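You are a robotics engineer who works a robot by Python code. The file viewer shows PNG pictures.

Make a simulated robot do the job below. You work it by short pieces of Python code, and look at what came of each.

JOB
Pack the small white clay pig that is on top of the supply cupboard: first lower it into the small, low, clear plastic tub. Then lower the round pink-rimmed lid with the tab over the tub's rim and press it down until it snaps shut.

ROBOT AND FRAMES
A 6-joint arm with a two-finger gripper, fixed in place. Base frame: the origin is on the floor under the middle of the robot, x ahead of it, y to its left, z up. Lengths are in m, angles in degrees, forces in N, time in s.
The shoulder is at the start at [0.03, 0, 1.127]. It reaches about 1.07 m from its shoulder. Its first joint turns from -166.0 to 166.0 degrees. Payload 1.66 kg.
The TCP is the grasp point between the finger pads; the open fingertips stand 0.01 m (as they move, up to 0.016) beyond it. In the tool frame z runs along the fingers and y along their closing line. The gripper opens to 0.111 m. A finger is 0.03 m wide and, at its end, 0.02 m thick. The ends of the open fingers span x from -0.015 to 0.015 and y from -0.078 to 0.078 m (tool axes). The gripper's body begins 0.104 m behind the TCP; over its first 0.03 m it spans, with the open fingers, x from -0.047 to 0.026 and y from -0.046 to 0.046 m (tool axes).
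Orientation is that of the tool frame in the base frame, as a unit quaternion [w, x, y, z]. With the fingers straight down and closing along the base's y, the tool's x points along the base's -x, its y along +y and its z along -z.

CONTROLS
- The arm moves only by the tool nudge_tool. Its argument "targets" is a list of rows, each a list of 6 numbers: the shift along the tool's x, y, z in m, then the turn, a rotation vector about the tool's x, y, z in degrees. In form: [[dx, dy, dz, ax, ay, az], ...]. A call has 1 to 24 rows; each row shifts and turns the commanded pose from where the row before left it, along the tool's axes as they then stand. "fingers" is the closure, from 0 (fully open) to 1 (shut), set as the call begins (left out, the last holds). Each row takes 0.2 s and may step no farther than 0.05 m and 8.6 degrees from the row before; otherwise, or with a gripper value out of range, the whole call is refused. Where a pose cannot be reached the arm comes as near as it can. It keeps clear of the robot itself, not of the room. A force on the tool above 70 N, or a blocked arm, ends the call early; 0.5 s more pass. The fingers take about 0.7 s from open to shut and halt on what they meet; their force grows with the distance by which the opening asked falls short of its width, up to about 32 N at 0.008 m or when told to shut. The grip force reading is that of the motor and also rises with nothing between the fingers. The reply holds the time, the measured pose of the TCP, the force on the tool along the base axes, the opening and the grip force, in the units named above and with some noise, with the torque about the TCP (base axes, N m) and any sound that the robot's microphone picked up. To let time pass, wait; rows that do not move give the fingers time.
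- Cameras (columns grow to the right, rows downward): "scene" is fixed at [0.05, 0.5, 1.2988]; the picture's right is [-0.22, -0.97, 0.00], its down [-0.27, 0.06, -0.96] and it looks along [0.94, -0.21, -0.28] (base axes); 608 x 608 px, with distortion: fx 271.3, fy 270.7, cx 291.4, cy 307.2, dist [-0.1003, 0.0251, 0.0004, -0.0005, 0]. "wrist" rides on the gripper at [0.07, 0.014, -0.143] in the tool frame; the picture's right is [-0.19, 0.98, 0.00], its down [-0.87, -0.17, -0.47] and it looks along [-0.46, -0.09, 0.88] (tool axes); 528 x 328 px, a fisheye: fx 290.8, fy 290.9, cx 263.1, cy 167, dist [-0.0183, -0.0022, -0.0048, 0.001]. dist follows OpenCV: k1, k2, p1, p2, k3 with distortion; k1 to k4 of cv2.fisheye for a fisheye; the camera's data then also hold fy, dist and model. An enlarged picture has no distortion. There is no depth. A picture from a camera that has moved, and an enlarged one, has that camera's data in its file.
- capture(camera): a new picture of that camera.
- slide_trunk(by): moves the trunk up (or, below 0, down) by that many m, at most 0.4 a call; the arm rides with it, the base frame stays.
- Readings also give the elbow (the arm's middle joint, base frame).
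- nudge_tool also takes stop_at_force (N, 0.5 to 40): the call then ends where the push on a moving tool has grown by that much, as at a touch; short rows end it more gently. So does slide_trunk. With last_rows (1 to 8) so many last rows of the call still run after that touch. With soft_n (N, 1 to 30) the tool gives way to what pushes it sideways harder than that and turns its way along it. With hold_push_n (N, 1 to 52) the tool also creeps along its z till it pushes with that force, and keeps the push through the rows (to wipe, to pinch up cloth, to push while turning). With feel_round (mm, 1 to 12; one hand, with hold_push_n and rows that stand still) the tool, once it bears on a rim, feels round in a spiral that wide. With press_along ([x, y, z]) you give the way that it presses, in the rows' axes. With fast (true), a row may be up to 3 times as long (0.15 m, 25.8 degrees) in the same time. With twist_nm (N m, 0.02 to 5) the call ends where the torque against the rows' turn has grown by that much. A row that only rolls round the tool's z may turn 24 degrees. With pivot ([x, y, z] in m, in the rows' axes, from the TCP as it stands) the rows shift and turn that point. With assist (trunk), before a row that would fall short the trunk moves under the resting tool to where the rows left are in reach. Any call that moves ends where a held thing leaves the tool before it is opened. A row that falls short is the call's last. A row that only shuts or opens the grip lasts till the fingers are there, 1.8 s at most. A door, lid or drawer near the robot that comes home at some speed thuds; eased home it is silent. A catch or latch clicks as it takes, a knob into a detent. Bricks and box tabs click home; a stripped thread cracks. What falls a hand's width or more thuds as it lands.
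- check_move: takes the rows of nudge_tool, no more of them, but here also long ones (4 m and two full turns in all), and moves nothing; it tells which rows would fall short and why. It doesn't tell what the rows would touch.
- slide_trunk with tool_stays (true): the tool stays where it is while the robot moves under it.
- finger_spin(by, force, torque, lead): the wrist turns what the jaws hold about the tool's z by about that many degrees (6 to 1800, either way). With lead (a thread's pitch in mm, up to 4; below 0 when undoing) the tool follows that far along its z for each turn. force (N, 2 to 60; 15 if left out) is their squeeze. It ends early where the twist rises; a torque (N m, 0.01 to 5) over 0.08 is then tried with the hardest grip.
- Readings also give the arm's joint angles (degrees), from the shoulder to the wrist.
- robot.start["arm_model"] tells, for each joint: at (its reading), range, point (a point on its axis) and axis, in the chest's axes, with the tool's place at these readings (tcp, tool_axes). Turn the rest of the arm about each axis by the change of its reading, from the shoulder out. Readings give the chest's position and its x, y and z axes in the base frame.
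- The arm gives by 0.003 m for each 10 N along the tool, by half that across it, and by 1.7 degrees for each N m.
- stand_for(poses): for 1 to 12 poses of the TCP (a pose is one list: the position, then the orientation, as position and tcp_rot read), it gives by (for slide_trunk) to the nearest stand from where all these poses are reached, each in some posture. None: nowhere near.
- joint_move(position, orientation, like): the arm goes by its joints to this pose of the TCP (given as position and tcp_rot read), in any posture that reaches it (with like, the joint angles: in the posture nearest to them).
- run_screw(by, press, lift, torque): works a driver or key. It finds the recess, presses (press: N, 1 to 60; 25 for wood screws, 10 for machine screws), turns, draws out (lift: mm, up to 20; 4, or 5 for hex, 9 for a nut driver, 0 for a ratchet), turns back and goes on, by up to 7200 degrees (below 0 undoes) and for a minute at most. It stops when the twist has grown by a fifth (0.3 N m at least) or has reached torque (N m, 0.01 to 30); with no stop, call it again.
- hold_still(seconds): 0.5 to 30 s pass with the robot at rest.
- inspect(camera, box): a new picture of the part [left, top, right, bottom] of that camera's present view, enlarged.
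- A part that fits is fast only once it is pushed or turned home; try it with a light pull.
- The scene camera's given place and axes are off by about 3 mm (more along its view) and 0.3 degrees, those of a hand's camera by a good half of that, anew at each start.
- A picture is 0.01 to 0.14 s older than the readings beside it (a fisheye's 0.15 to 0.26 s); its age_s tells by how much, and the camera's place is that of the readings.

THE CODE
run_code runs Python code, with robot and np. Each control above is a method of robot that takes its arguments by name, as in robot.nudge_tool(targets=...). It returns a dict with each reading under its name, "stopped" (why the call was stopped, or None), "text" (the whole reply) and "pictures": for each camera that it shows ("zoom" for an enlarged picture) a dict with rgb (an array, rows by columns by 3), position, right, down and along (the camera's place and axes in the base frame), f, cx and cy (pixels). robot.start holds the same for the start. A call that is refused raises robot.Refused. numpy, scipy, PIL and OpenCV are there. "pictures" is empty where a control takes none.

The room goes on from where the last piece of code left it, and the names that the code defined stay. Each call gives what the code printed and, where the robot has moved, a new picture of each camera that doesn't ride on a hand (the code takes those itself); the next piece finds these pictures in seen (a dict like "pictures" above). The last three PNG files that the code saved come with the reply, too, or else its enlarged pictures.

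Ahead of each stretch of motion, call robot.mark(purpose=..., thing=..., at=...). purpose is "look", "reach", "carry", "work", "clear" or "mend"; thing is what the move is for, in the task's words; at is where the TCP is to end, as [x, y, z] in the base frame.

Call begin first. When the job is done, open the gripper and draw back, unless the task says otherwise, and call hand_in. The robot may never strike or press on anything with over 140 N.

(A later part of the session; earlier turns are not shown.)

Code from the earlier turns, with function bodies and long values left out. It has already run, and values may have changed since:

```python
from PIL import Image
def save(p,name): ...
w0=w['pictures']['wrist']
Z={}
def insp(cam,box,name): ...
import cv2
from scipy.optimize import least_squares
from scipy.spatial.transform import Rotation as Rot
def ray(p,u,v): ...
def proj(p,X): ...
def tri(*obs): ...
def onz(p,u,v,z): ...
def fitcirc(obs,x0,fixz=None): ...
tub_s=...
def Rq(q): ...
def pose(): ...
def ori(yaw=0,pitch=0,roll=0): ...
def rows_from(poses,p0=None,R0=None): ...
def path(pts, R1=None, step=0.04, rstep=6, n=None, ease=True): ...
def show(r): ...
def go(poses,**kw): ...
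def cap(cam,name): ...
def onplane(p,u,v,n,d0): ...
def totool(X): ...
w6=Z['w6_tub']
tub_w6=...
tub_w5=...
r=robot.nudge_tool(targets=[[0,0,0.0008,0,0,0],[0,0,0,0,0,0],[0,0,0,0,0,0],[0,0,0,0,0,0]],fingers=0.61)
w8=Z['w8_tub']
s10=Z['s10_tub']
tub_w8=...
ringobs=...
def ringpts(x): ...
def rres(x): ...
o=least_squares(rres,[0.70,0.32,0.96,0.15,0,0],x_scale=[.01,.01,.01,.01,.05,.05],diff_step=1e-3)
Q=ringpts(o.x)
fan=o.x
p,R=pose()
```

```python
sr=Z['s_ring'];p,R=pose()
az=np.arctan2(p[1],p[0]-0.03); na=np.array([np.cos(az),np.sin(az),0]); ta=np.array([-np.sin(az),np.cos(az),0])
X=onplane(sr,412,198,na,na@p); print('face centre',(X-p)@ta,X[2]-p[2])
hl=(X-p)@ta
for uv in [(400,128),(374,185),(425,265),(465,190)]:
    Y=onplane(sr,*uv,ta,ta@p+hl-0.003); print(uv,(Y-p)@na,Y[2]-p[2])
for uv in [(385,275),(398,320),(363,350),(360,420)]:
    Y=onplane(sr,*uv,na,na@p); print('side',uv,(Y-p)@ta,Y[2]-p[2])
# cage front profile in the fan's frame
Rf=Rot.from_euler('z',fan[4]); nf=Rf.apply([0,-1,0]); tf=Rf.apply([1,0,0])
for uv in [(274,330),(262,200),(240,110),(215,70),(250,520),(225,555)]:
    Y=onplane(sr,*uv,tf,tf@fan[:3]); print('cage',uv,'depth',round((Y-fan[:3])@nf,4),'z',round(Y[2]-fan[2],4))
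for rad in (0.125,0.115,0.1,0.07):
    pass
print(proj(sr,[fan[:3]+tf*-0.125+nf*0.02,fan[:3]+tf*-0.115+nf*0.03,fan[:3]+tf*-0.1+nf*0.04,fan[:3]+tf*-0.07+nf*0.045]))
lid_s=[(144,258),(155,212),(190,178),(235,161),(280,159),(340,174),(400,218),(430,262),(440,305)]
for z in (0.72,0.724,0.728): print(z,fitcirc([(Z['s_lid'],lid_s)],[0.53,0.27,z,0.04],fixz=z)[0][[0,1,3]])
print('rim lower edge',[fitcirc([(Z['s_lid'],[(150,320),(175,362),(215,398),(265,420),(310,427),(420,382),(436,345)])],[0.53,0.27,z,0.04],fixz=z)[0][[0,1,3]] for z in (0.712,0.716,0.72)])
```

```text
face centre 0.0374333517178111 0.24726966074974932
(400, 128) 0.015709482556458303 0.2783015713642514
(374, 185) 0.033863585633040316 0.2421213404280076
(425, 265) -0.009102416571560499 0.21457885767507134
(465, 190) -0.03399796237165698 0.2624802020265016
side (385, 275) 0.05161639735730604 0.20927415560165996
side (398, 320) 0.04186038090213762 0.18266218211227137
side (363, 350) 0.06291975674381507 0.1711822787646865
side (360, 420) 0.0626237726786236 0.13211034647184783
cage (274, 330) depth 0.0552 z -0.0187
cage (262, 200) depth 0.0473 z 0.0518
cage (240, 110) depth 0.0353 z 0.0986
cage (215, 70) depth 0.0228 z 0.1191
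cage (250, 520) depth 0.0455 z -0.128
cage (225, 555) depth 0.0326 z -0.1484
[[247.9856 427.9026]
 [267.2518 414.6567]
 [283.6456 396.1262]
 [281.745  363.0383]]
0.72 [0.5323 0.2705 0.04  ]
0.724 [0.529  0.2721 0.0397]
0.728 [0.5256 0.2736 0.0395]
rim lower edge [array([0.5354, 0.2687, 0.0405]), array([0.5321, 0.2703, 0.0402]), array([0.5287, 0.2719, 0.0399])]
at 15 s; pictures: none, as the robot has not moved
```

```python
prof=[(0.135,0),(0.13,0.01),(0.119,0.023),(0.10,0.035),(0.052,0.047),(0.0,0.055)]
cage=[]
for (r0,d0_),(r1,d1) in zip(prof[:-1],prof[1:]):
    for s_ in np.linspace(0,1,6):
        rr=r0+(r1-r0)*s_; dd=d0_+(d1-d0_)*s_
        for t in np.linspace(0,2*np.pi,120): cage.append(fan[:3]+tf*rr*np.cos(t)+np.array([0,0,rr*np.sin(t)])+nf*dd)
cage=np.array(cage)
def boxd(Q,lo,hi): return np.linalg.norm(np.maximum(np.maximum(np.array(lo)-Q,Q-np.array(hi)),0),axis=1).min()
def clear(p,R):
    Q=R.inv().apply(cage-p)
    a=boxd(Q,[-0.047,-0.048,-0.175],[0.03,0.048,-0.10]); f=boxd(Q,[-0.015,-0.078,-0.1],[0.015,0.078,0.016])
    c=boxd(Q,[0.03,-0.02,-0.19],[0.10,0.04,-0.12])
    az=np.arctan2(p[1],p[0]-0.03); Q2=Rot.from_euler('z',-az).apply(cage-p)
    b=boxd(Q2,[-0.2,-0.05,0.175],[0.036,0.05,0.29])
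    return round(min(a,f,c),3),round(b,3)
P=path([[0.683,0.178,0.84],[0.55,0.16,0.82],[0.522,0.25,0.80],[0.530,0.269,0.768]],ori(yaw=-30),step=0.035)
for q in P: print(q[0],clear(*q))
print(clear(np.array([0.532,0.2705,0.731]),ori(yaw=-30)))
print(robot.check_move(targets=rows_from(P))['text'])
```

```text
[0.6779 0.1778 0.8027] (np.float64(0.037), np.float64(0.043))
[0.6586 0.1774 0.8144] (np.float64(0.037), np.float64(0.045))
[0.6312 0.18   0.8188] (np.float64(0.039), np.float64(0.05))
[0.6011 0.1875 0.8177] (np.float64(0.04), np.float64(0.051))
[0.5725 0.2009 0.8121] (np.float64(0.038), np.float64(0.049))
[0.5494 0.2195 0.8032] (np.float64(0.035), np.float64(0.043))
[0.5347 0.2404 0.7919] (np.float64(0.031), np.float64(0.039))
[0.5291 0.2586 0.7795] (np.float64(0.03), np.float64(0.035))
[0.53  0.269 0.768] (np.float64(0.023), np.float64(0.03))
(np.float64(0.03), np.float64(0.027))
every row is in reach
at 15 s; pictures: scene
```

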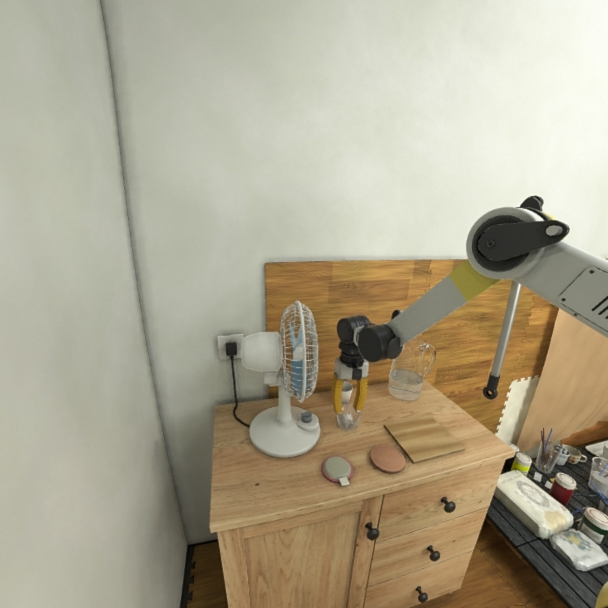

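```python
robot.mark(purpose='reach',thing='round pink-rimmed lid with the tab',at=[0.532,0.270,0.732])
r=go(P,fingers=0.08)
cap('wrist','w9')
insp('wrist',[175,50,355,230],'w9_lid')
insp('scene',[300,430,376,506],'s11_lid')
```

```text
{'stopped': None, 't': 17.1, 'position': [0.53, 0.2676, 0.7668], 'tcp_rot': [0.003, 0.262, 0.965, 0.0], 'wrist_force': [0.3, 0.2, 0.8], 'wrist_torque': [0.02, 0.01, 0.01], 'gripper_width': 0.1025, 'grasp_force': 0.6}
   joints allow a turn about the tool's z of [110.0, -230.0]
at 17 s; pictures: scene, w9.png, w9_lid.png, s11_lid.png
```

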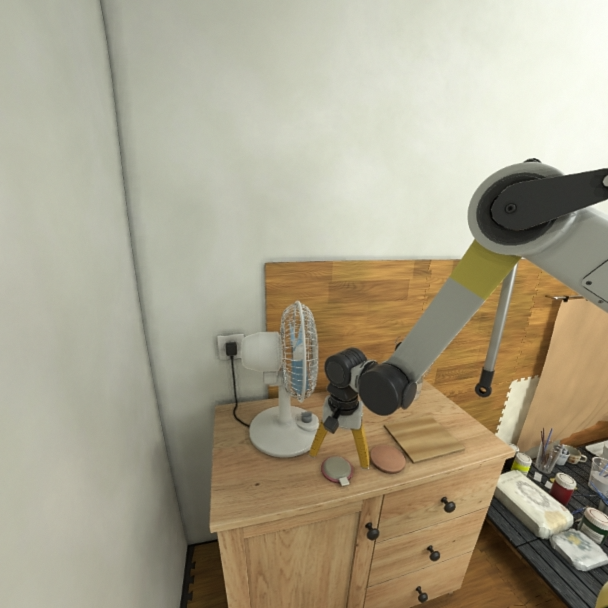

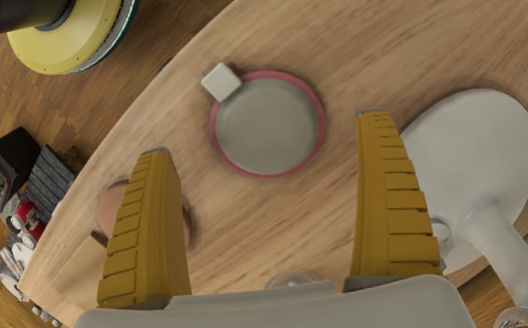

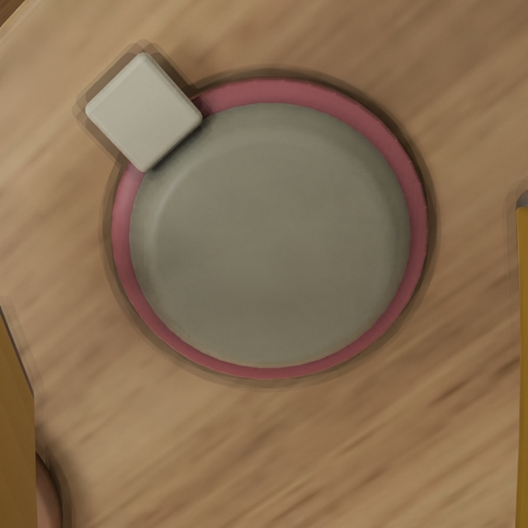

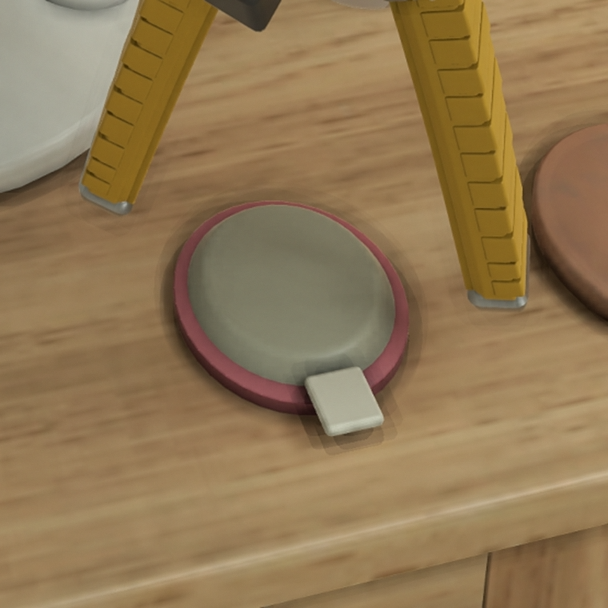

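```python
w9=Z['w9_lid'];s11=Z['s11_lid'];sl=Z['s_lid'];p,R=pose()
for a,b in [((338,446),(143,54)),((407,432),(86,111)),((310,383),(202,118)),((378,369),(143,172))]: print('tab',tri((sl,*a),(w9,*b)))
def pinkedge(pic,c,rmin,rmax,angs):
    im=cv2.GaussianBlur(pic['rgb'].astype(np.float32),(0,0),1.0)
    m=(im[...,0]+im[...,2]*0.6-1.6*im[...,1])/(im.sum(2)+1)
    from scipy.ndimage import map_coordinates
    outer=[];inner=[]
    for a in angs:
        rr=np.arange(rmin,rmax,0.25); us=c[0]+rr*np.cos(np.radians(a)); vs=c[1]+rr*np.sin(np.radians(a))
        v=map_coordinates(m,[vs,us],order=1); k=np.argmax(v)
        tho=(v[k]+np.median(v[-20:]))/2; j=k
        while j<len(v)-1 and v[j]>tho: j+=1
        outer.append((us[j],vs[j]))
        thi=(v[k]+np.median(v[:20]))/2; j=k
        while j>0 and v[j]>thi: j-=1
        inner.append((us[j],vs[j]))
    return outer,inner
angs=[a for a in range(0,360,10) if not 195<a<250]
wo,wi=pinkedge(w9,(270,228),105,180,angs)
so,si=pinkedge(sl,(292,290),85,190,[a for a in range(0,360,10) if not 35<a<90])
print('inner edge',fitcirc([(w9,wi),(sl,si)],[0.53,0.27,0.724,0.035]))
far_w=[q for q in wo if q[1]>200]; far_s=[q for q in so if q[1]<290]
print('outer top',fitcirc([(w9,far_w),(sl,far_s)],[0.53,0.27,0.724,0.04]))
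print('outer bottom',fitcirc([(w9,[q for q in wo if q[1]<170]),(sl,[q for q in so if q[1]>320])],[0.53,0.27,0.716,0.04]))
for z in (0.718,0.721,0.724): print(z,fitcirc([(w9,wo)],[0.53,0.27,z,0.04],fixz=z),fitcirc([(w9,wi)],[0.53,0.27,z,0.04],fixz=z))
for k,o in {'tipL':[(s11,130,211),(Z['w9'],357,113)],'tipR':[(s11,470,303),(Z['w9'],166,148)]}.items():
    X,e=tri(*o); print(k,X,e,totool(X))
insp('scene',[320,462,356,498],'s11_lid2')
```

```text
tab (array([0.4763, 0.2808, 0.7301]), [0.0003, 0.0003])
tab (array([0.4763, 0.2622, 0.7296]), [0.0003, 0.0003])
tab (array([0.4949, 0.2806, 0.7288]), [0.0001, 0.0001])
tab (array([0.4949, 0.2615, 0.7286]), [0.0003, 0.0003])
inner edge (array([0.5303, 0.2709, 0.7246, 0.0355]), np.float64(0.00038582062388295386))
outer top (array([0.5306, 0.2705, 0.7203, 0.0411]), np.float64(0.00037979490931120964))
outer bottom (array([0.5303, 0.2713, 0.7175, 0.0399]), np.float64(9.901829667674218e-05))
0.718 (array([ 0.5313,  0.2697, -0.2152,  0.0417]), np.float64(6.68319401530699e-05)) (array([0.5321, 0.2689, 0.718 , 0.0369]), np.float64(4.1690455752857446e-05))
0.721 (array([0.5304, 0.2704, 0.7219, 0.041 ]), np.float64(6.578932018147063e-05)) (array([0.5312, 0.2696, 0.7205, 0.0363]), np.float64(4.104005858111988e-05))
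0.724 (array([0.5295, 0.2711, 0.7243, 0.0404]), np.float64(6.474670021028932e-05)) (array([0.5303, 0.2704, 0.724 , 0.0358]), np.float64(4.0389661538563914e-05))
tipL [0.5476 0.3241 0.7538] [0.0001, 0.0001] [0.0135 0.0576 0.013 ]
tipR [0.4883 0.2266 0.7555] [0.0019, 0.0019] [ 0.0153 -0.0565  0.0112]
at 17 s; pictures: s11_lid2.png
```

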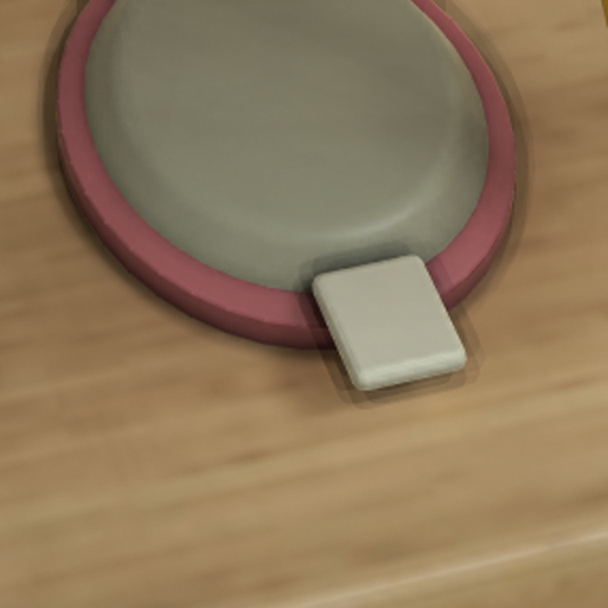

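```python
p,R=pose(); R30=ori(yaw=-30)
P=path([[0.5303,0.2708,0.755],[0.5303,0.2708,0.7365]],R30,n=4)
r=go(P,fingers=0.21)
p,R=pose()
rows=[[0,0,0.0012,0,0,0]]*8
r=robot.nudge_tool(targets=rows,stop_at_force=2.0); show(r)
cap('wrist','w10')
insp('wrist',[165,50,365,250],'w10_lid')
insp('scene',[305,437,371,503],'s12_lid')
```

```text
{'stopped': None, 't': 18.3, 'position': [0.5291, 0.2723, 0.7349], 'tcp_rot': [-0.001, 0.258, 0.966, 0.0], 'wrist_force': [0.7, 0.4, -0.2], 'wrist_torque': [0.02, -0.01, -0.01], 'gripper_width': 0.0879, 'grasp_force': 0.5}
   joints allow a turn about the tool's z of [110.0, -230.0]
{'stopped': "stopped in row 4: the force on the tool changed by as much as was asked; the commanded pose now lies on the row's line, as far along as the tool got", 't': 19.6, 'position': [0.5297, 0.2709, 0.7337], 'tcp_rot': [-0.001, 0.258, 0.966, 0.001], 'wrist_force': [0.1, -0.1, -0.7], 'wrist_torque': [0.03, 0.06, -0.01], 'gripper_width': 0.0879, 'grasp_force': 1.0}
   joints allow a turn about the tool's z of [110.0, -230.0]
   stopped in row 4 the force on the tool changed by as much as was asked; the commanded pose now lies on the row's line, as far along as the tool got
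at 20 s; pictures: scene, w10.png, w10_lid.png, s12_lid.png
```

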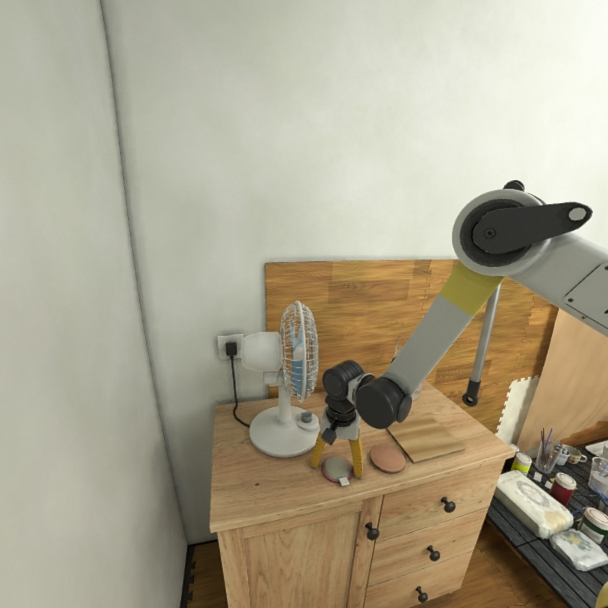

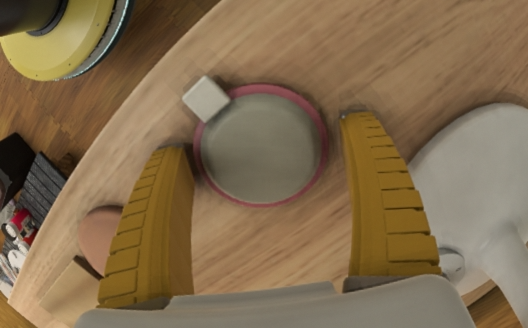

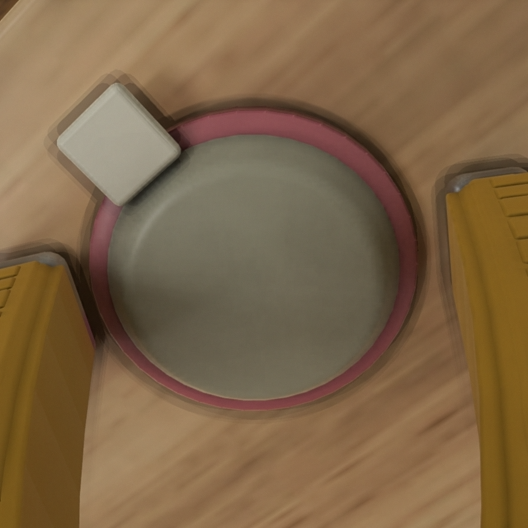

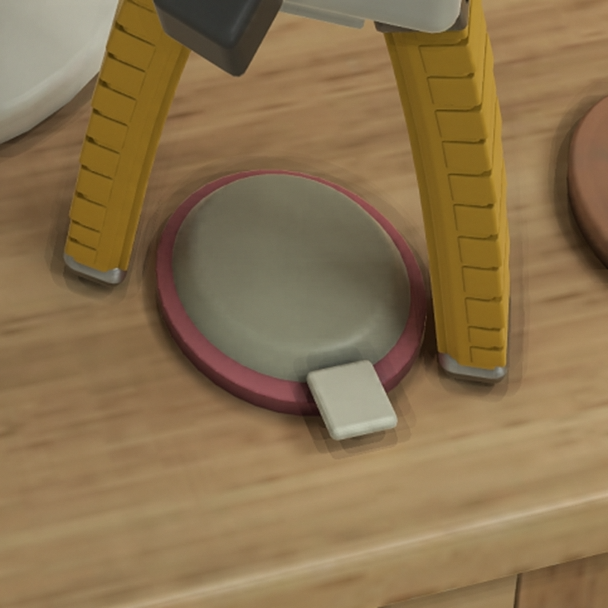

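```python
w10=Z['w10_lid'];s12=Z['s12_lid'];p,R=pose()
for k,o in {'tipL inner':[(s12,124,281),(w10,448,178)],'tipR inner':[(s12,441,370),(w10,62,256)],'tab1':[(s12,334,433),(w10,117,84)],'tab2':[(s12,397,420),(w10,58,143)],'tab3':[(s12,307,374),(w10,180,150)]}.items():
    X,e=tri(*o); print(k,X,e,totool(X))
wo2,wi2=pinkedge(w10,(254,262),115,185,[a for a in range(0,360,10) if not 195<a<250])
so2,si2=pinkedge(s12,(292,290),80,170,[a for a in range(0,360,10) if not 0<=a<90])
x,e=fitcirc([(w10,wi2),(s12,si2)],[0.53,0.27,0.724,0.035]); print(x,e,totool(x[:3]))
x,e=fitcirc([(w10,wi2)],[0.53,0.27,0.724,0.035],fixz=0.7246); print(x,e,totool(np.r_[x[:2],0.7246]))
insp('scene',[306,460,330,484],'s12_L')
insp('scene',[346,464,370,488],'s12_R')
```

```text
tipL inner [0.544  0.3195 0.7193] [0.0007, 0.0007] [0.0118 0.0492 0.0145]
tipR inner [0.4981 0.236  0.7163] [0.0017, 0.0017] [ 0.01   -0.046   0.0174]
tab1 [0.4783 0.2791 0.7268] [0.0009, 0.0009] [ 0.0486 -0.0185  0.007 ]
tab2 [0.4784 0.2602 0.7265] [0.001, 0.001] [ 0.0391 -0.0349  0.0073]
tab3 [0.4973 0.2791 0.7259] [0.0008, 0.0008] [ 0.0321 -0.0091  0.0079]
[0.5342 0.2682 0.7196 0.0365] 0.0008887108721719281 [-0.0053 -0.0001  0.0141]
[0.5325 0.2691 0.7241 0.0359] 5.714438496457069e-05 [-0.0034 -0.0002  0.0091]
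at 20 s; pictures: s12_L.png, s12_R.png
```

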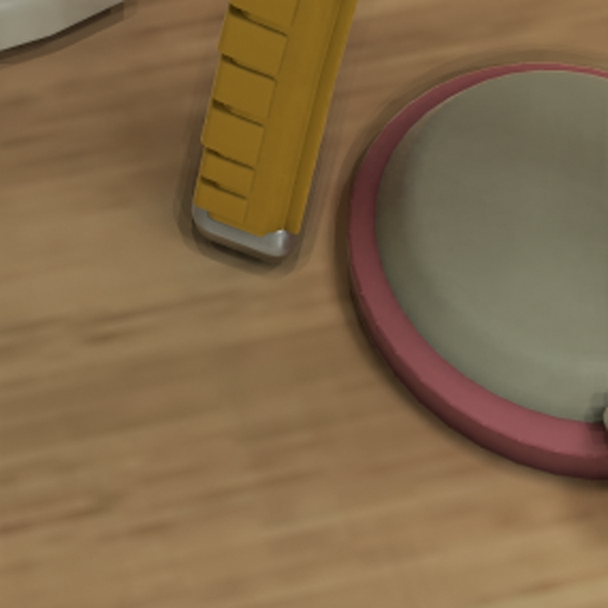

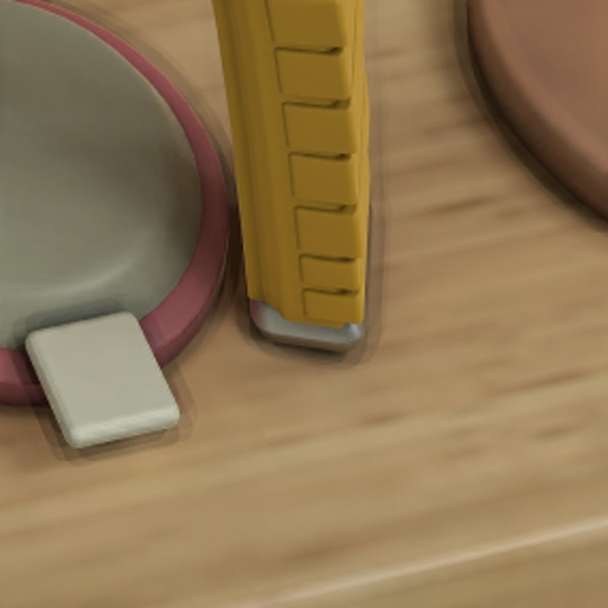

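```python
r=robot.nudge_tool(targets=[[0,0,0,0,0,0]],fingers=0.39); show(r)
cap('wrist','w11')
insp('wrist',[165,50,365,250],'w11_lid')
insp('scene',[305,437,371,503],'s13_lid')
```

```text
{'stopped': None, 't': 20.5, 'position': [0.5313, 0.2705, 0.7366], 'tcp_rot': [-0.001, 0.257, 0.966, -0.001], 'wrist_force': [0.5, -1.4, 6.8], 'wrist_torque': [-0.07, 0.02, 0.01], 'gripper_width': 0.0709, 'grasp_force': 15.0}
   mean force [0.12, -0.47, 3.78]
   joints allow a turn about the tool's z of [110.0, -230.0]
at 21 s; pictures: scene, w11.png, w11_lid.png, s13_lid.png
```

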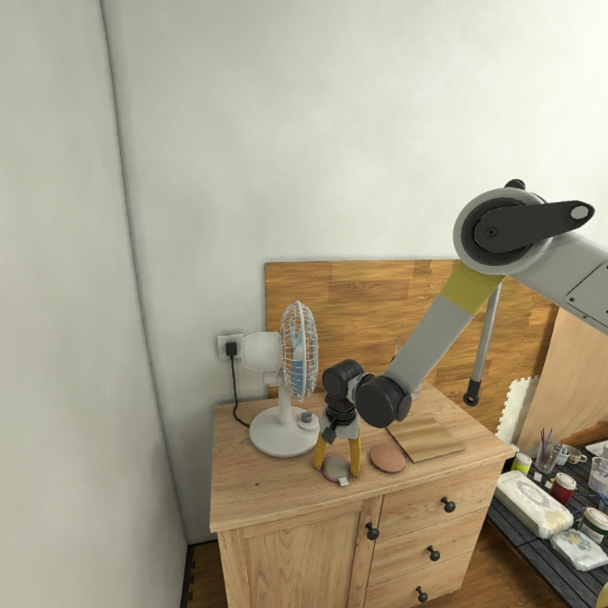

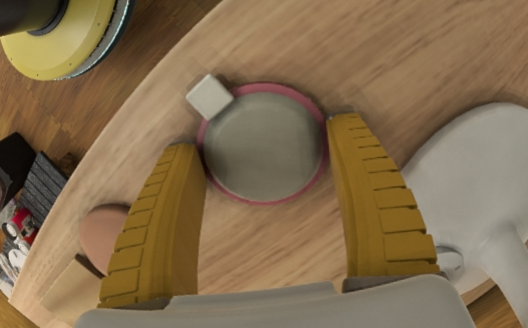

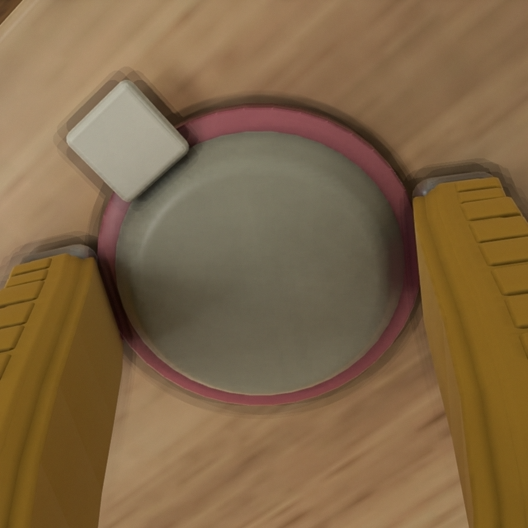

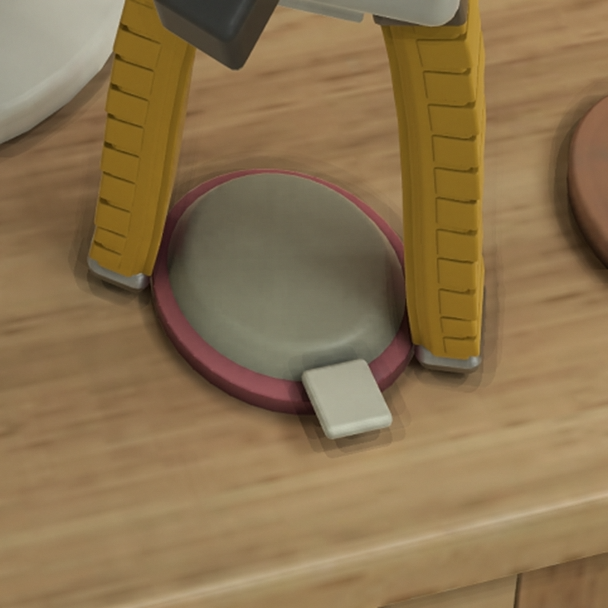

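```python
p,R=pose()
robot.mark(purpose='carry',thing='round pink-rimmed lid with the tab',at=[0.682,0.177,0.785])
P=path([[0.529,0.266,0.785],[0.535,0.20,0.83],[0.65,0.175,0.83],[0.681,0.178,0.806]],R30,step=0.033)
cl=[clear(*q) for q in P]
for q,c in zip(P,cl): print(q[0],c)
assert min(min(c) for c in cl)>0.018
r=go(P)
cap('wrist','w12')
insp('wrist',[165,50,365,250],'w12_lid')
insp('scene',[318,380,378,440],'s14_lid')
```

```text
[0.531  0.2675 0.7501] (np.float64(0.026), np.float64(0.029))
[0.5329 0.2588 0.768 ] (np.float64(0.03), np.float64(0.032))
[0.5399 0.2444 0.7864] (np.float64(0.027), np.float64(0.032))
[0.5543 0.2271 0.8021] (np.float64(0.027), np.float64(0.035))
[0.5754 0.2104 0.813 ] (np.float64(0.027), np.float64(0.039))
[0.6004 0.1967 0.8188] (np.float64(0.031), np.float64(0.043))
[0.6261 0.1869 0.8201] (np.float64(0.033), np.float64(0.044))
[0.6497 0.1808 0.8177] (np.float64(0.035), np.float64(0.044))
[0.6688 0.1781 0.8125] (np.float64(0.036), np.float64(0.043))
[0.681 0.178 0.806] (np.float64(0.036), np.float64(0.043))
{'stopped': 'stopped in row 3: the held thing left the tool; the commanded pose is now the measured one', 't': 21.5, 'position': [0.5297, 0.2671, 0.7521], 'tcp_rot': [-0.001, 0.258, 0.966, 0.0], 'wrist_force': [1.0, -0.1, -0.8], 'wrist_torque': [0.04, -0.04, 0.0], 'gripper_width': 0.0675, 'grasp_force': 1.1}
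   joints allow a turn about the tool's z of [110.0, -230.0]
   stopped in row 3 the held thing left the tool; the commanded pose is now the measured one
at 21 s; pictures: scene, w12.png, w12_lid.png, s14_lid.png
```

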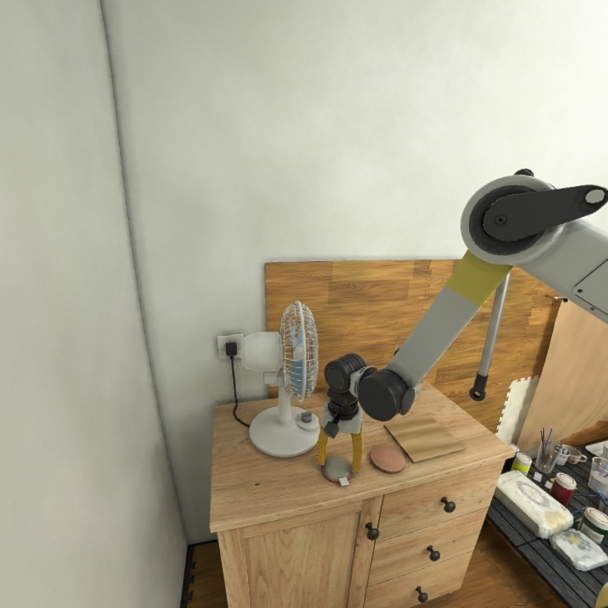

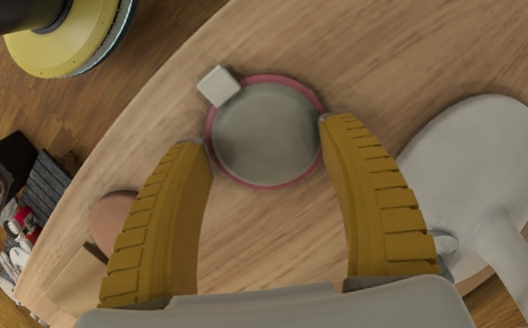

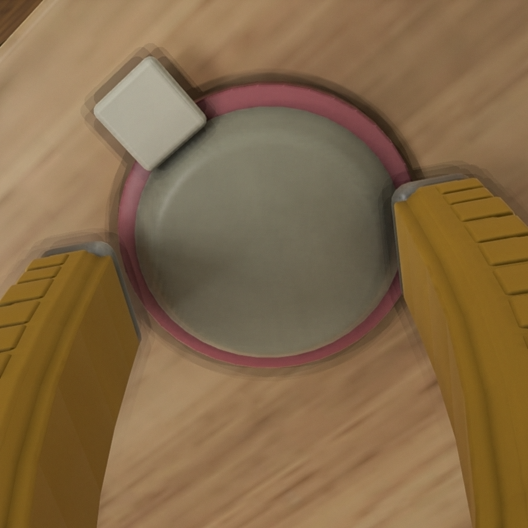

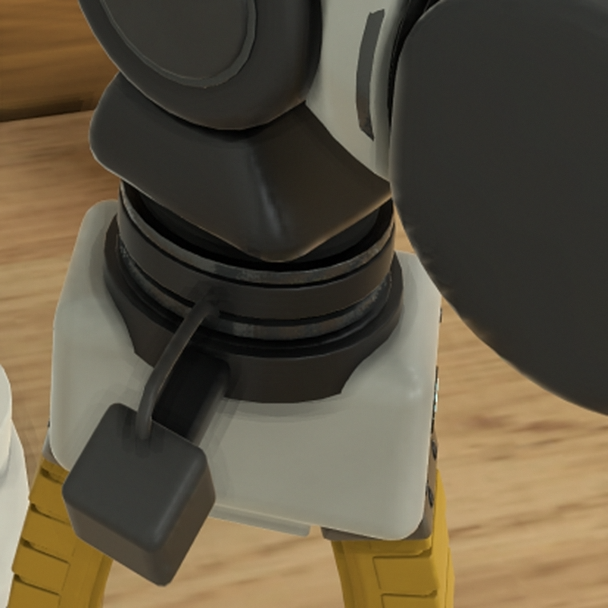

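```python
insp('scene',[305,437,371,503],'s15_lid')
s15=Z['s15_lid'];w12=Z['w12_lid'];s13=Z['s13_lid'];w11=Z['w11_lid']
A=[a for a in range(0,360,10) if (50<a<130 or 255<a<320)]
for nm,wp_,c in [('w12',w12,(270,232)),('w11',w11,(262,262))]:
    wo_,wi_=pinkedge(wp_,c,105,175,A+[180,190])
    for z in (0.722,0.7246): print(nm,z,fitcirc([(wp_,wi_)],[0.53,0.27,z,0.035],fixz=z))
for nm,s_ in [('s12',s12),('s13',s13),('s15',s15)]:
    so_,si_=pinkedge(s_,(290,290),80,165,[a for a in range(0,360,10) if 95<a<165 or 225<a<310])
    print(nm,fitcirc([(s_,si_)],[0.53,0.27,0.7246,0.035],fixz=0.7246))
p13=np.array([0.5313,0.2705,0.7366]);R13=Rq([-0.001,0.257,0.966,-0.001])
for k,o in {'tipL inner':[(s13,147,288),(w11,413,186)],'tipR inner':[(s13,418,364),(w11,93,247)],'tab1':[(s13,330,433),(w11,126,81)],'tab3':[(s13,302,373),(w11,188,147)]}.items():
    X,e=tri(*o); print(k,X,e,R13.inv().apply(X-p13))
Image.fromarray(s13['rgb']).crop((60,200,240,380)).resize((720,720),Image.LANCZOS).save('s13L.png')
Image.fromarray(s13['rgb']).crop((340,260,520,440)).resize((720,720),Image.LANCZOS).save('s13R.png')
```

```text
w12 0.722 (array([0.5325, 0.2693, 0.722 , 0.0363]), np.float64(1.8488964300972287e-05))
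w12 0.7246 (array([0.5316, 0.27  , 0.7246, 0.0358]), np.float64(1.8213167940974105e-05))
w11 0.722 (array([0.5334, 0.2695, 1.6581, 0.0364]), np.float64(4.453961306845614e-05))
w11 0.7246 (array([0.5325, 0.2703, 0.7228, 0.0358]), np.float64(4.3805753868105173e-05))
s12 (array([0.5302, 0.2709, 0.7246, 0.0357]), np.float64(0.00019103901604487907))
s13 (array([0.5309, 0.2723, 0.7233, 0.0356]), np.float64(0.00019271481564296219))
s15 (array([0.5301, 0.2712, 0.725 , 0.0357]), np.float64(0.0001751144598179484))
tipL inner [0.5411 0.3123 0.7174] [0.0002, 0.0002] [0.0123 0.0411 0.0191]
tipR inner [0.5013 0.242  0.7159] [0.0013, 0.0013] [ 0.0118 -0.0396  0.0208]
tab1 [0.4785 0.2802 0.7269] [0.0009, 0.0009] [ 0.0507 -0.0178  0.0098]
tab3 [0.4974 0.2804 0.7265] [0.0009, 0.0009] [ 0.0343 -0.0082  0.0102]
at 21 s; pictures: s15_lid.png, s13L.png, s13R.png
```

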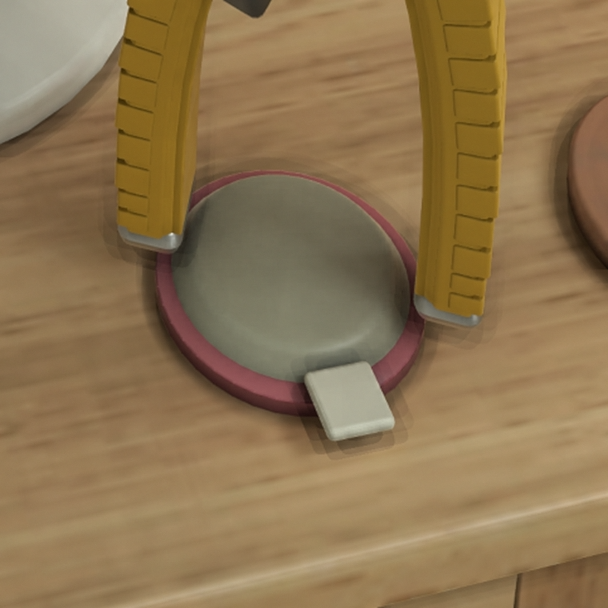

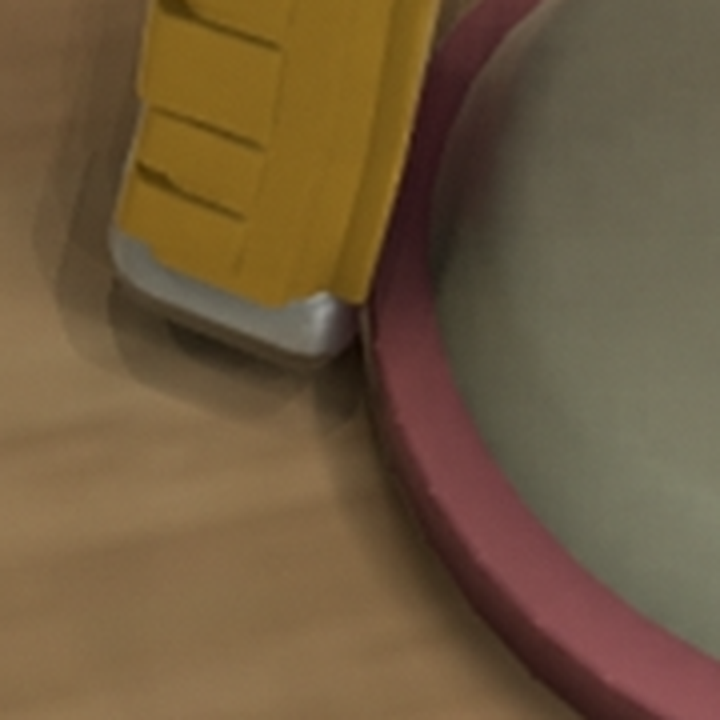

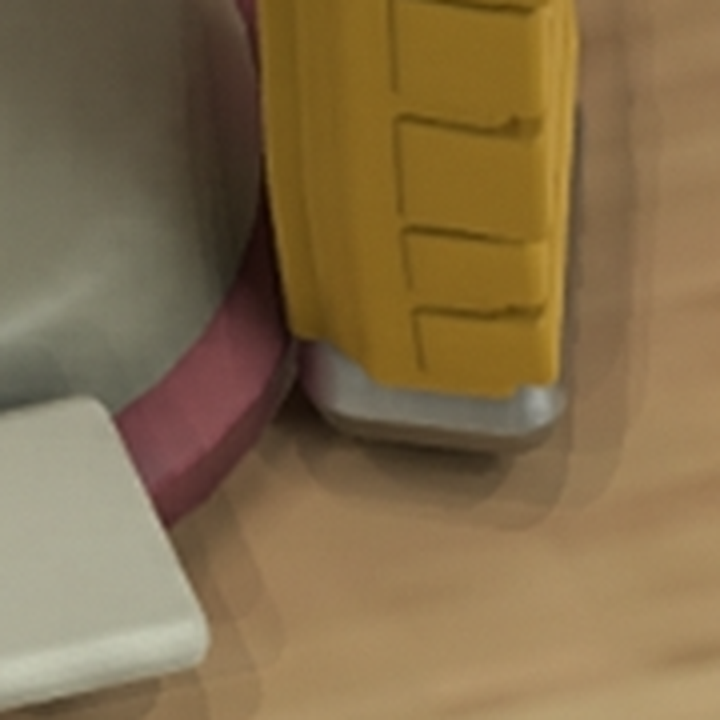

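```python
def campose_tool(pic):
    # tool pose from the picture's camera pose
    Rc=np.array([pic['right'],pic['down'],pic['along']]).T
    return Rc
Rc0=campose_tool(Z['w9']); 
# camera in tool frame from start
Rt0=Rq(robot.start['tcp_rot']); pt0=np.array(robot.start['position'])
Rct=Rt0.inv().as_matrix()@campose_tool(w0); pct=Rt0.inv().apply(np.array(w0['position'])-pt0)
def tool_of(pic):
    Rt=Rot.from_matrix(campose_tool(pic)@Rct.T); return np.array(pic['position'])-Rt.apply(pct),Rt
def fing(pic,u,v,x=0.015):
    pt,Rt=tool_of(pic); n=Rt.apply([1,0,0]); return Rt.inv().apply(onplane(pic,u,v,n,n@pt+x)-pt)
tiles=[]
for nm in ('w10_lid','w11_lid','w12_lid'):
    im=Image.fromarray(Z[nm]['rgb'])
    tiles.append(np.hstack([np.array(im.crop((0,220,140,320)).resize((560,400),Image.LANCZOS)),np.array(im.crop((388,150,528,250)).resize((560,400),Image.LANCZOS))]))
    print(nm,tool_of(Z[nm])[0])
Image.fromarray(np.vstack(tiles)).save('tips.png')
```

```text
w10_lid [0.5302 0.2712 0.7352]
w11_lid [0.5295 0.2709 0.7365]
w12_lid [0.5287 0.2673 0.7528]
at 21 s; pictures: tips.png
```

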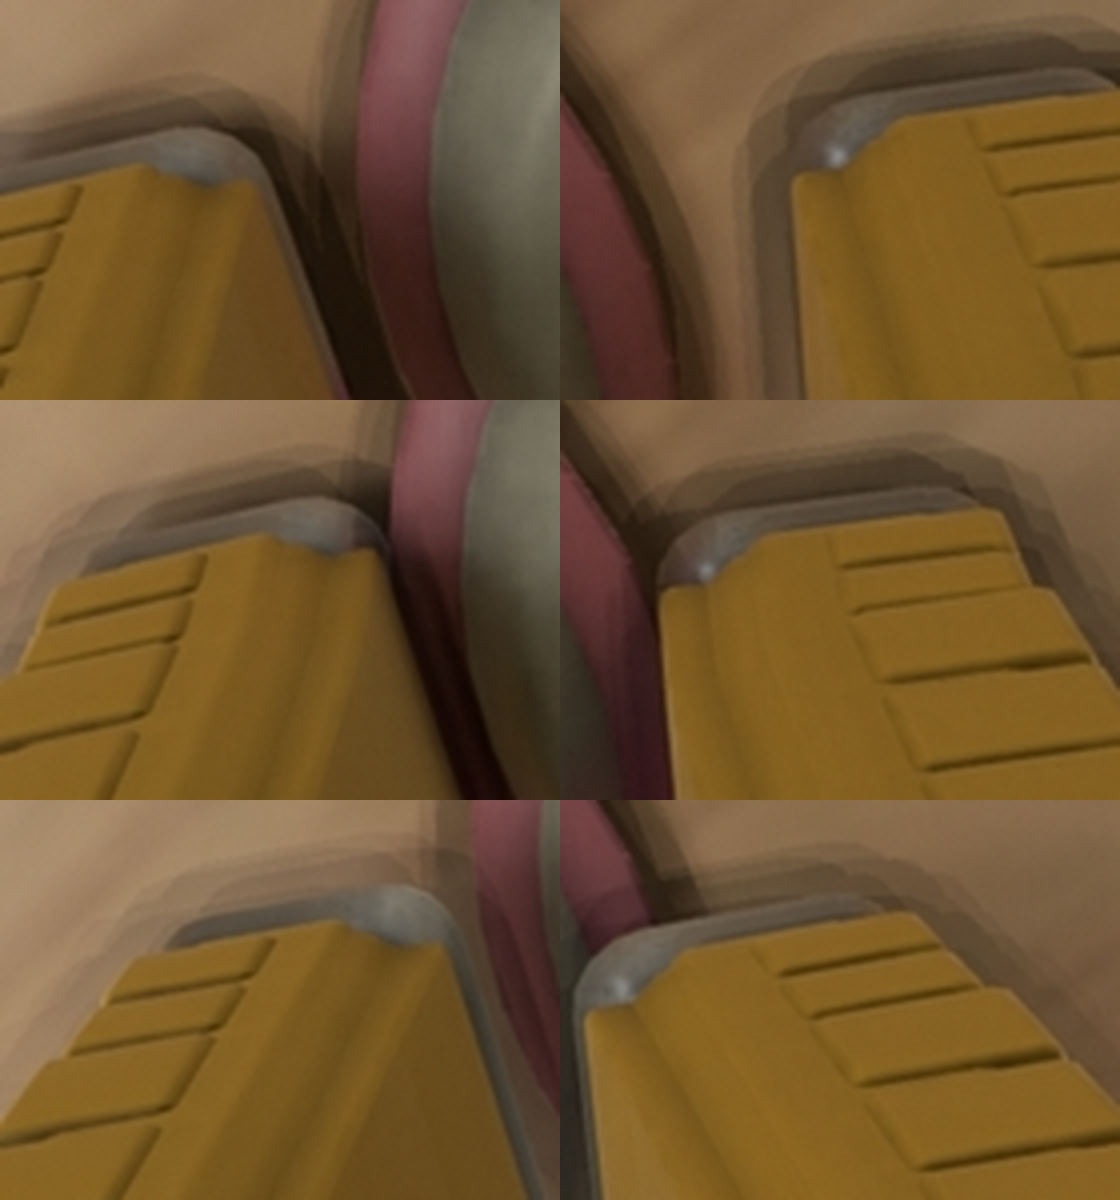

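```python
D={'w10_lid':dict(m=[(135,165),(253,181),(80,186),(0,219)],p=[(895,122),(795,177),(985,150),(1120,132)]),
'w11_lid':dict(m=[(255,535),(370,548),(205,555),(50,622)],p=[(765,535),(663,590),(842,566),(1010,548)]),
'w12_lid':dict(m=[(335,921),(443,943),(275,940),(105,1003)],p=[(685,953),(587,1012),(780,975),(940,946)])}
for i,(nm,d) in enumerate(D.items()):
    for side in 'mp':
        out=[]
        for u,v in d[side]:
            v-=400*i
            uu,vv=((u/4,220+v/4) if side=='m' else (388+(u-560)/4,150+v/4))
            out.append(fing(Z[nm],uu,vv)[1:].round(4).tolist())
        print(nm,side,out)
# finger inner edge profile
for nm,pts in {'w10_lid':[(447,194),(452,260),(468,350),(480,450),(481,525)],'w11_lid':[(414,198),(419,280),(432,360),(455,440),(467,525)],'w12_lid':[(394,204),(400,275),(425,340),(455,420),(472,525)]}.items():
    print(nm,[fing(Z[nm],*q)[1:].round(4).tolist() for q in pts])
```

```text
w10_lid m [[-0.0485, 0.0021], [-0.0399, -0.0037], [-0.0512, 0.0003], [-0.055, -0.0026]]
w10_lid p [[0.0517, 0.0034], [0.0449, -0.0022], [0.0546, -0.0032], [0.0613, -0.0041]]
w11_lid m [[-0.0416, 0.0035], [-0.0335, -0.0019], [-0.0441, 0.0017], [-0.0514, -0.0044]]
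w11_lid p [[0.045, 0.005], [0.0382, -0.0007], [0.0475, -0.0018], [0.0557, -0.0036]]
w12_lid m [[-0.0368, 0.0034], [-0.0291, -0.0031], [-0.04, 0.0021], [-0.0487, -0.003]]
w12_lid p [[0.0404, 0.0044], [0.0339, -0.0019], [0.0443, -0.0015], [0.0527, -0.0015]]
w10_lid [[0.045, -0.0021], [0.0382, -0.0339], [0.0335, -0.0623], [0.0294, -0.0825], [0.0265, -0.0933]]
w11_lid [[0.0382, -0.001], [0.0315, -0.0392], [0.0283, -0.0633], [0.0272, -0.0803], [0.0252, -0.093]]
w12_lid [[0.0337, -0.0024], [0.0288, -0.0362], [0.0285, -0.058], [0.0281, -0.0767], [0.0257, -0.0931]]
at 21 s; pictures: none, as the robot has not moved
```

```python
robot.mark(purpose='mend',thing='round pink-rimmed lid with the tab',at=[0.5308,0.2708,0.733])
p0=np.array([0.5292,0.2672,0.7524]); R0=pose()[1]
P=[(np.array(q),R30) for q in [(0.5297,0.2685,0.7522),(0.5304,0.2700,0.7510),(0.5308,0.2708,0.748),(0.5308,0.2708,0.743),(0.5308,0.2708,0.738),(0.5308,0.2708,0.7355),(0.5308,0.2708,0.7340),(0.5308,0.2708,0.7328)]]
rows=rows_from(P,p0,R0)+[[0,0,0,0,0,0]]*3
r=robot.nudge_tool(targets=rows,fingers=0.25); show(r)
cap('wrist','w13')
insp('wrist',[165,50,365,250],'w13_lid')
insp('scene',[305,437,371,503],'s16_lid')
print(tool_of(Z['w13'])[0],tool_of(Z['w13_lid'])[0])
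```

```text
{'stopped': None, 't': 23.7, 'position': [0.532, 0.2713, 0.7351], 'tcp_rot': [0.0, 0.258, 0.966, 0.0], 'wrist_force': [-0.9, -0.5, 3.9], 'wrist_torque': [0.04, -0.01, 0.0], 'gripper_width': 0.0838, 'grasp_force': 1.8}
   mean force [-0.82, 0.97, 3.6]
   joints allow a turn about the tool's z of [110.0, -230.0]
[0.5301 0.2718 0.7349] [0.5301 0.2718 0.7349]
at 24 s; pictures: scene, w13.png, w13_lid.png, s16_lid.png
```

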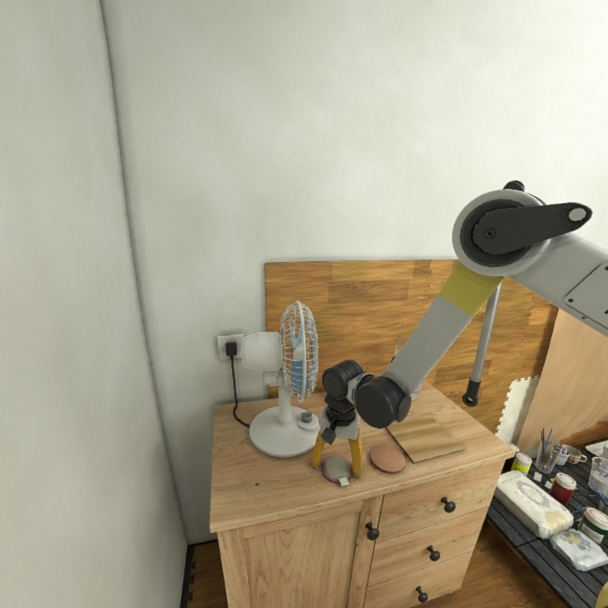

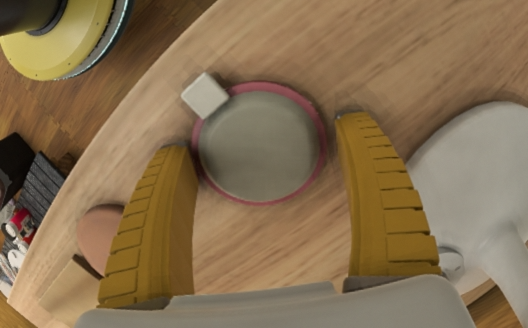

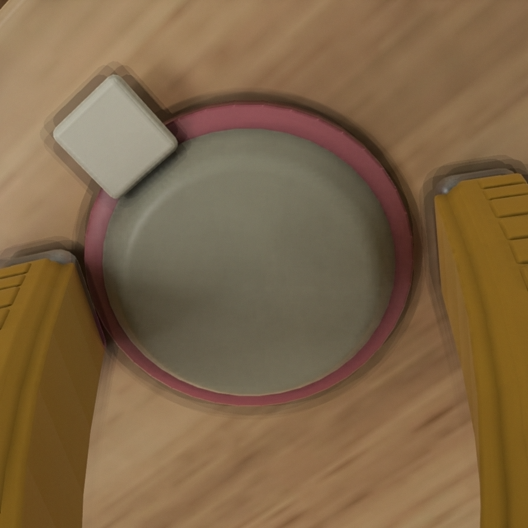

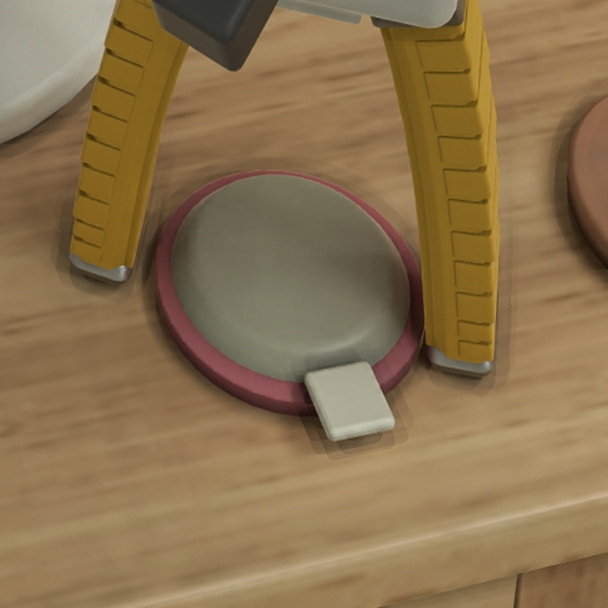

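```python
r=robot.nudge_tool(targets=[[0,-0.001,-0.0008,0,0,0],[0,-0.001,-0.0008,0,0,0]]+[[0,0,0,0,0,0]]*4,fingers=0.338); show(r)
cap('wrist','w14')
insp('wrist',[165,50,365,250],'w14_lid')
insp('scene',[310,452,366,492],'s17_lid')
print(tool_of(Z['w14'])[0])
```

```text
{'stopped': None, 't': 25.0, 'position': [0.531, 0.2706, 0.7361], 'tcp_rot': [0.0, 0.258, 0.966, 0.0], 'wrist_force': [0.1, 0.1, 3.0], 'wrist_torque': [0.01, -0.02, 0.01], 'gripper_width': 0.076, 'grasp_force': 5.5}
   mean force [0.08, 1.12, 2.97]
   joints allow a turn about the tool's z of [110.0, -230.0]
[0.529  0.2684 0.7345]
at 25 s; pictures: scene, w14.png, w14_lid.png, s17_lid.png
```

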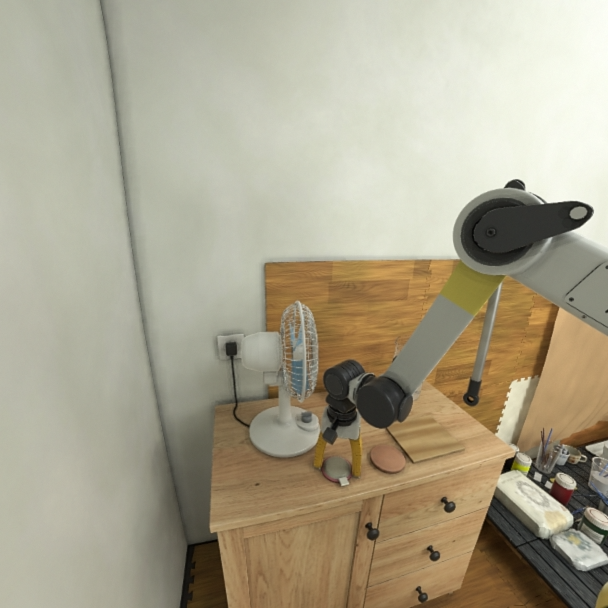

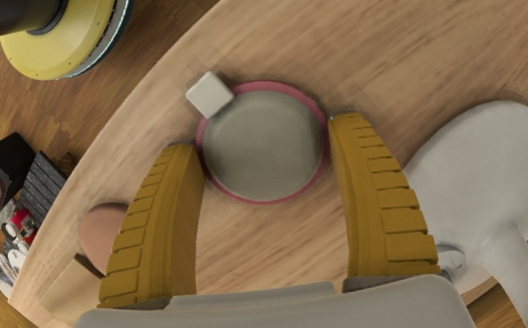

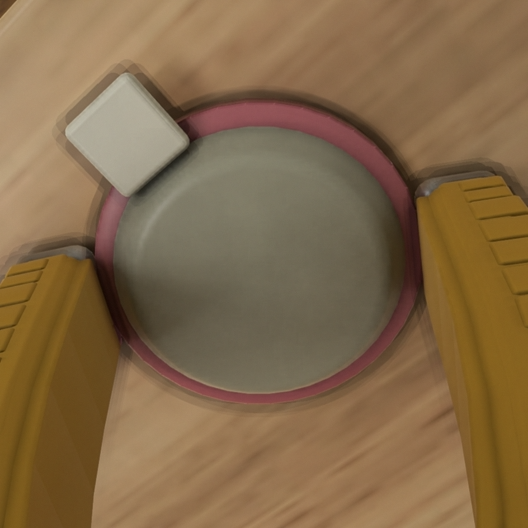

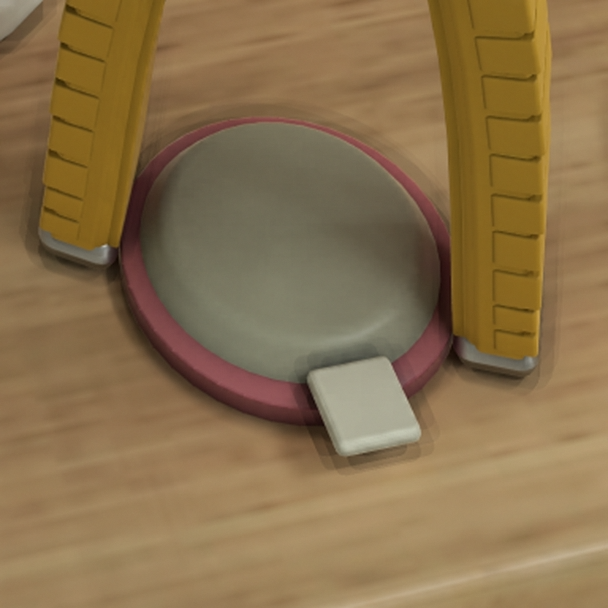

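```python
robot.mark(purpose='carry',thing='round pink-rimmed lid with the tab',at=[0.682,0.177,0.785])
r=robot.nudge_tool(targets=[[0,0,-d,0,0,0] for d in (0.0015,0.002,0.003,0.003,0.003)]); show(r)
cap('wrist','w15')
insp('wrist',[165,50,365,250],'w15_lid')
insp('scene',[310,448,366,492],'s18_lid')
```

```text
{'stopped': 'stopped in row 5: the held thing left the tool; the commanded pose is now the measured one', 't': 26.3, 'position': [0.5309, 0.2688, 0.7389], 'tcp_rot': [0.0, 0.258, 0.966, 0.0], 'wrist_force': [0.0, 0.6, 0.1], 'wrist_torque': [0.0, 0.02, 0.01], 'gripper_width': 0.0741, 'grasp_force': 1.7}
   joints allow a turn about the tool's z of [110.0, -230.0]
   stopped in row 5 the held thing left the tool; the commanded pose is now the measured one
at 26 s; pictures: scene, w15.png, w15_lid.png, s18_lid.png
```

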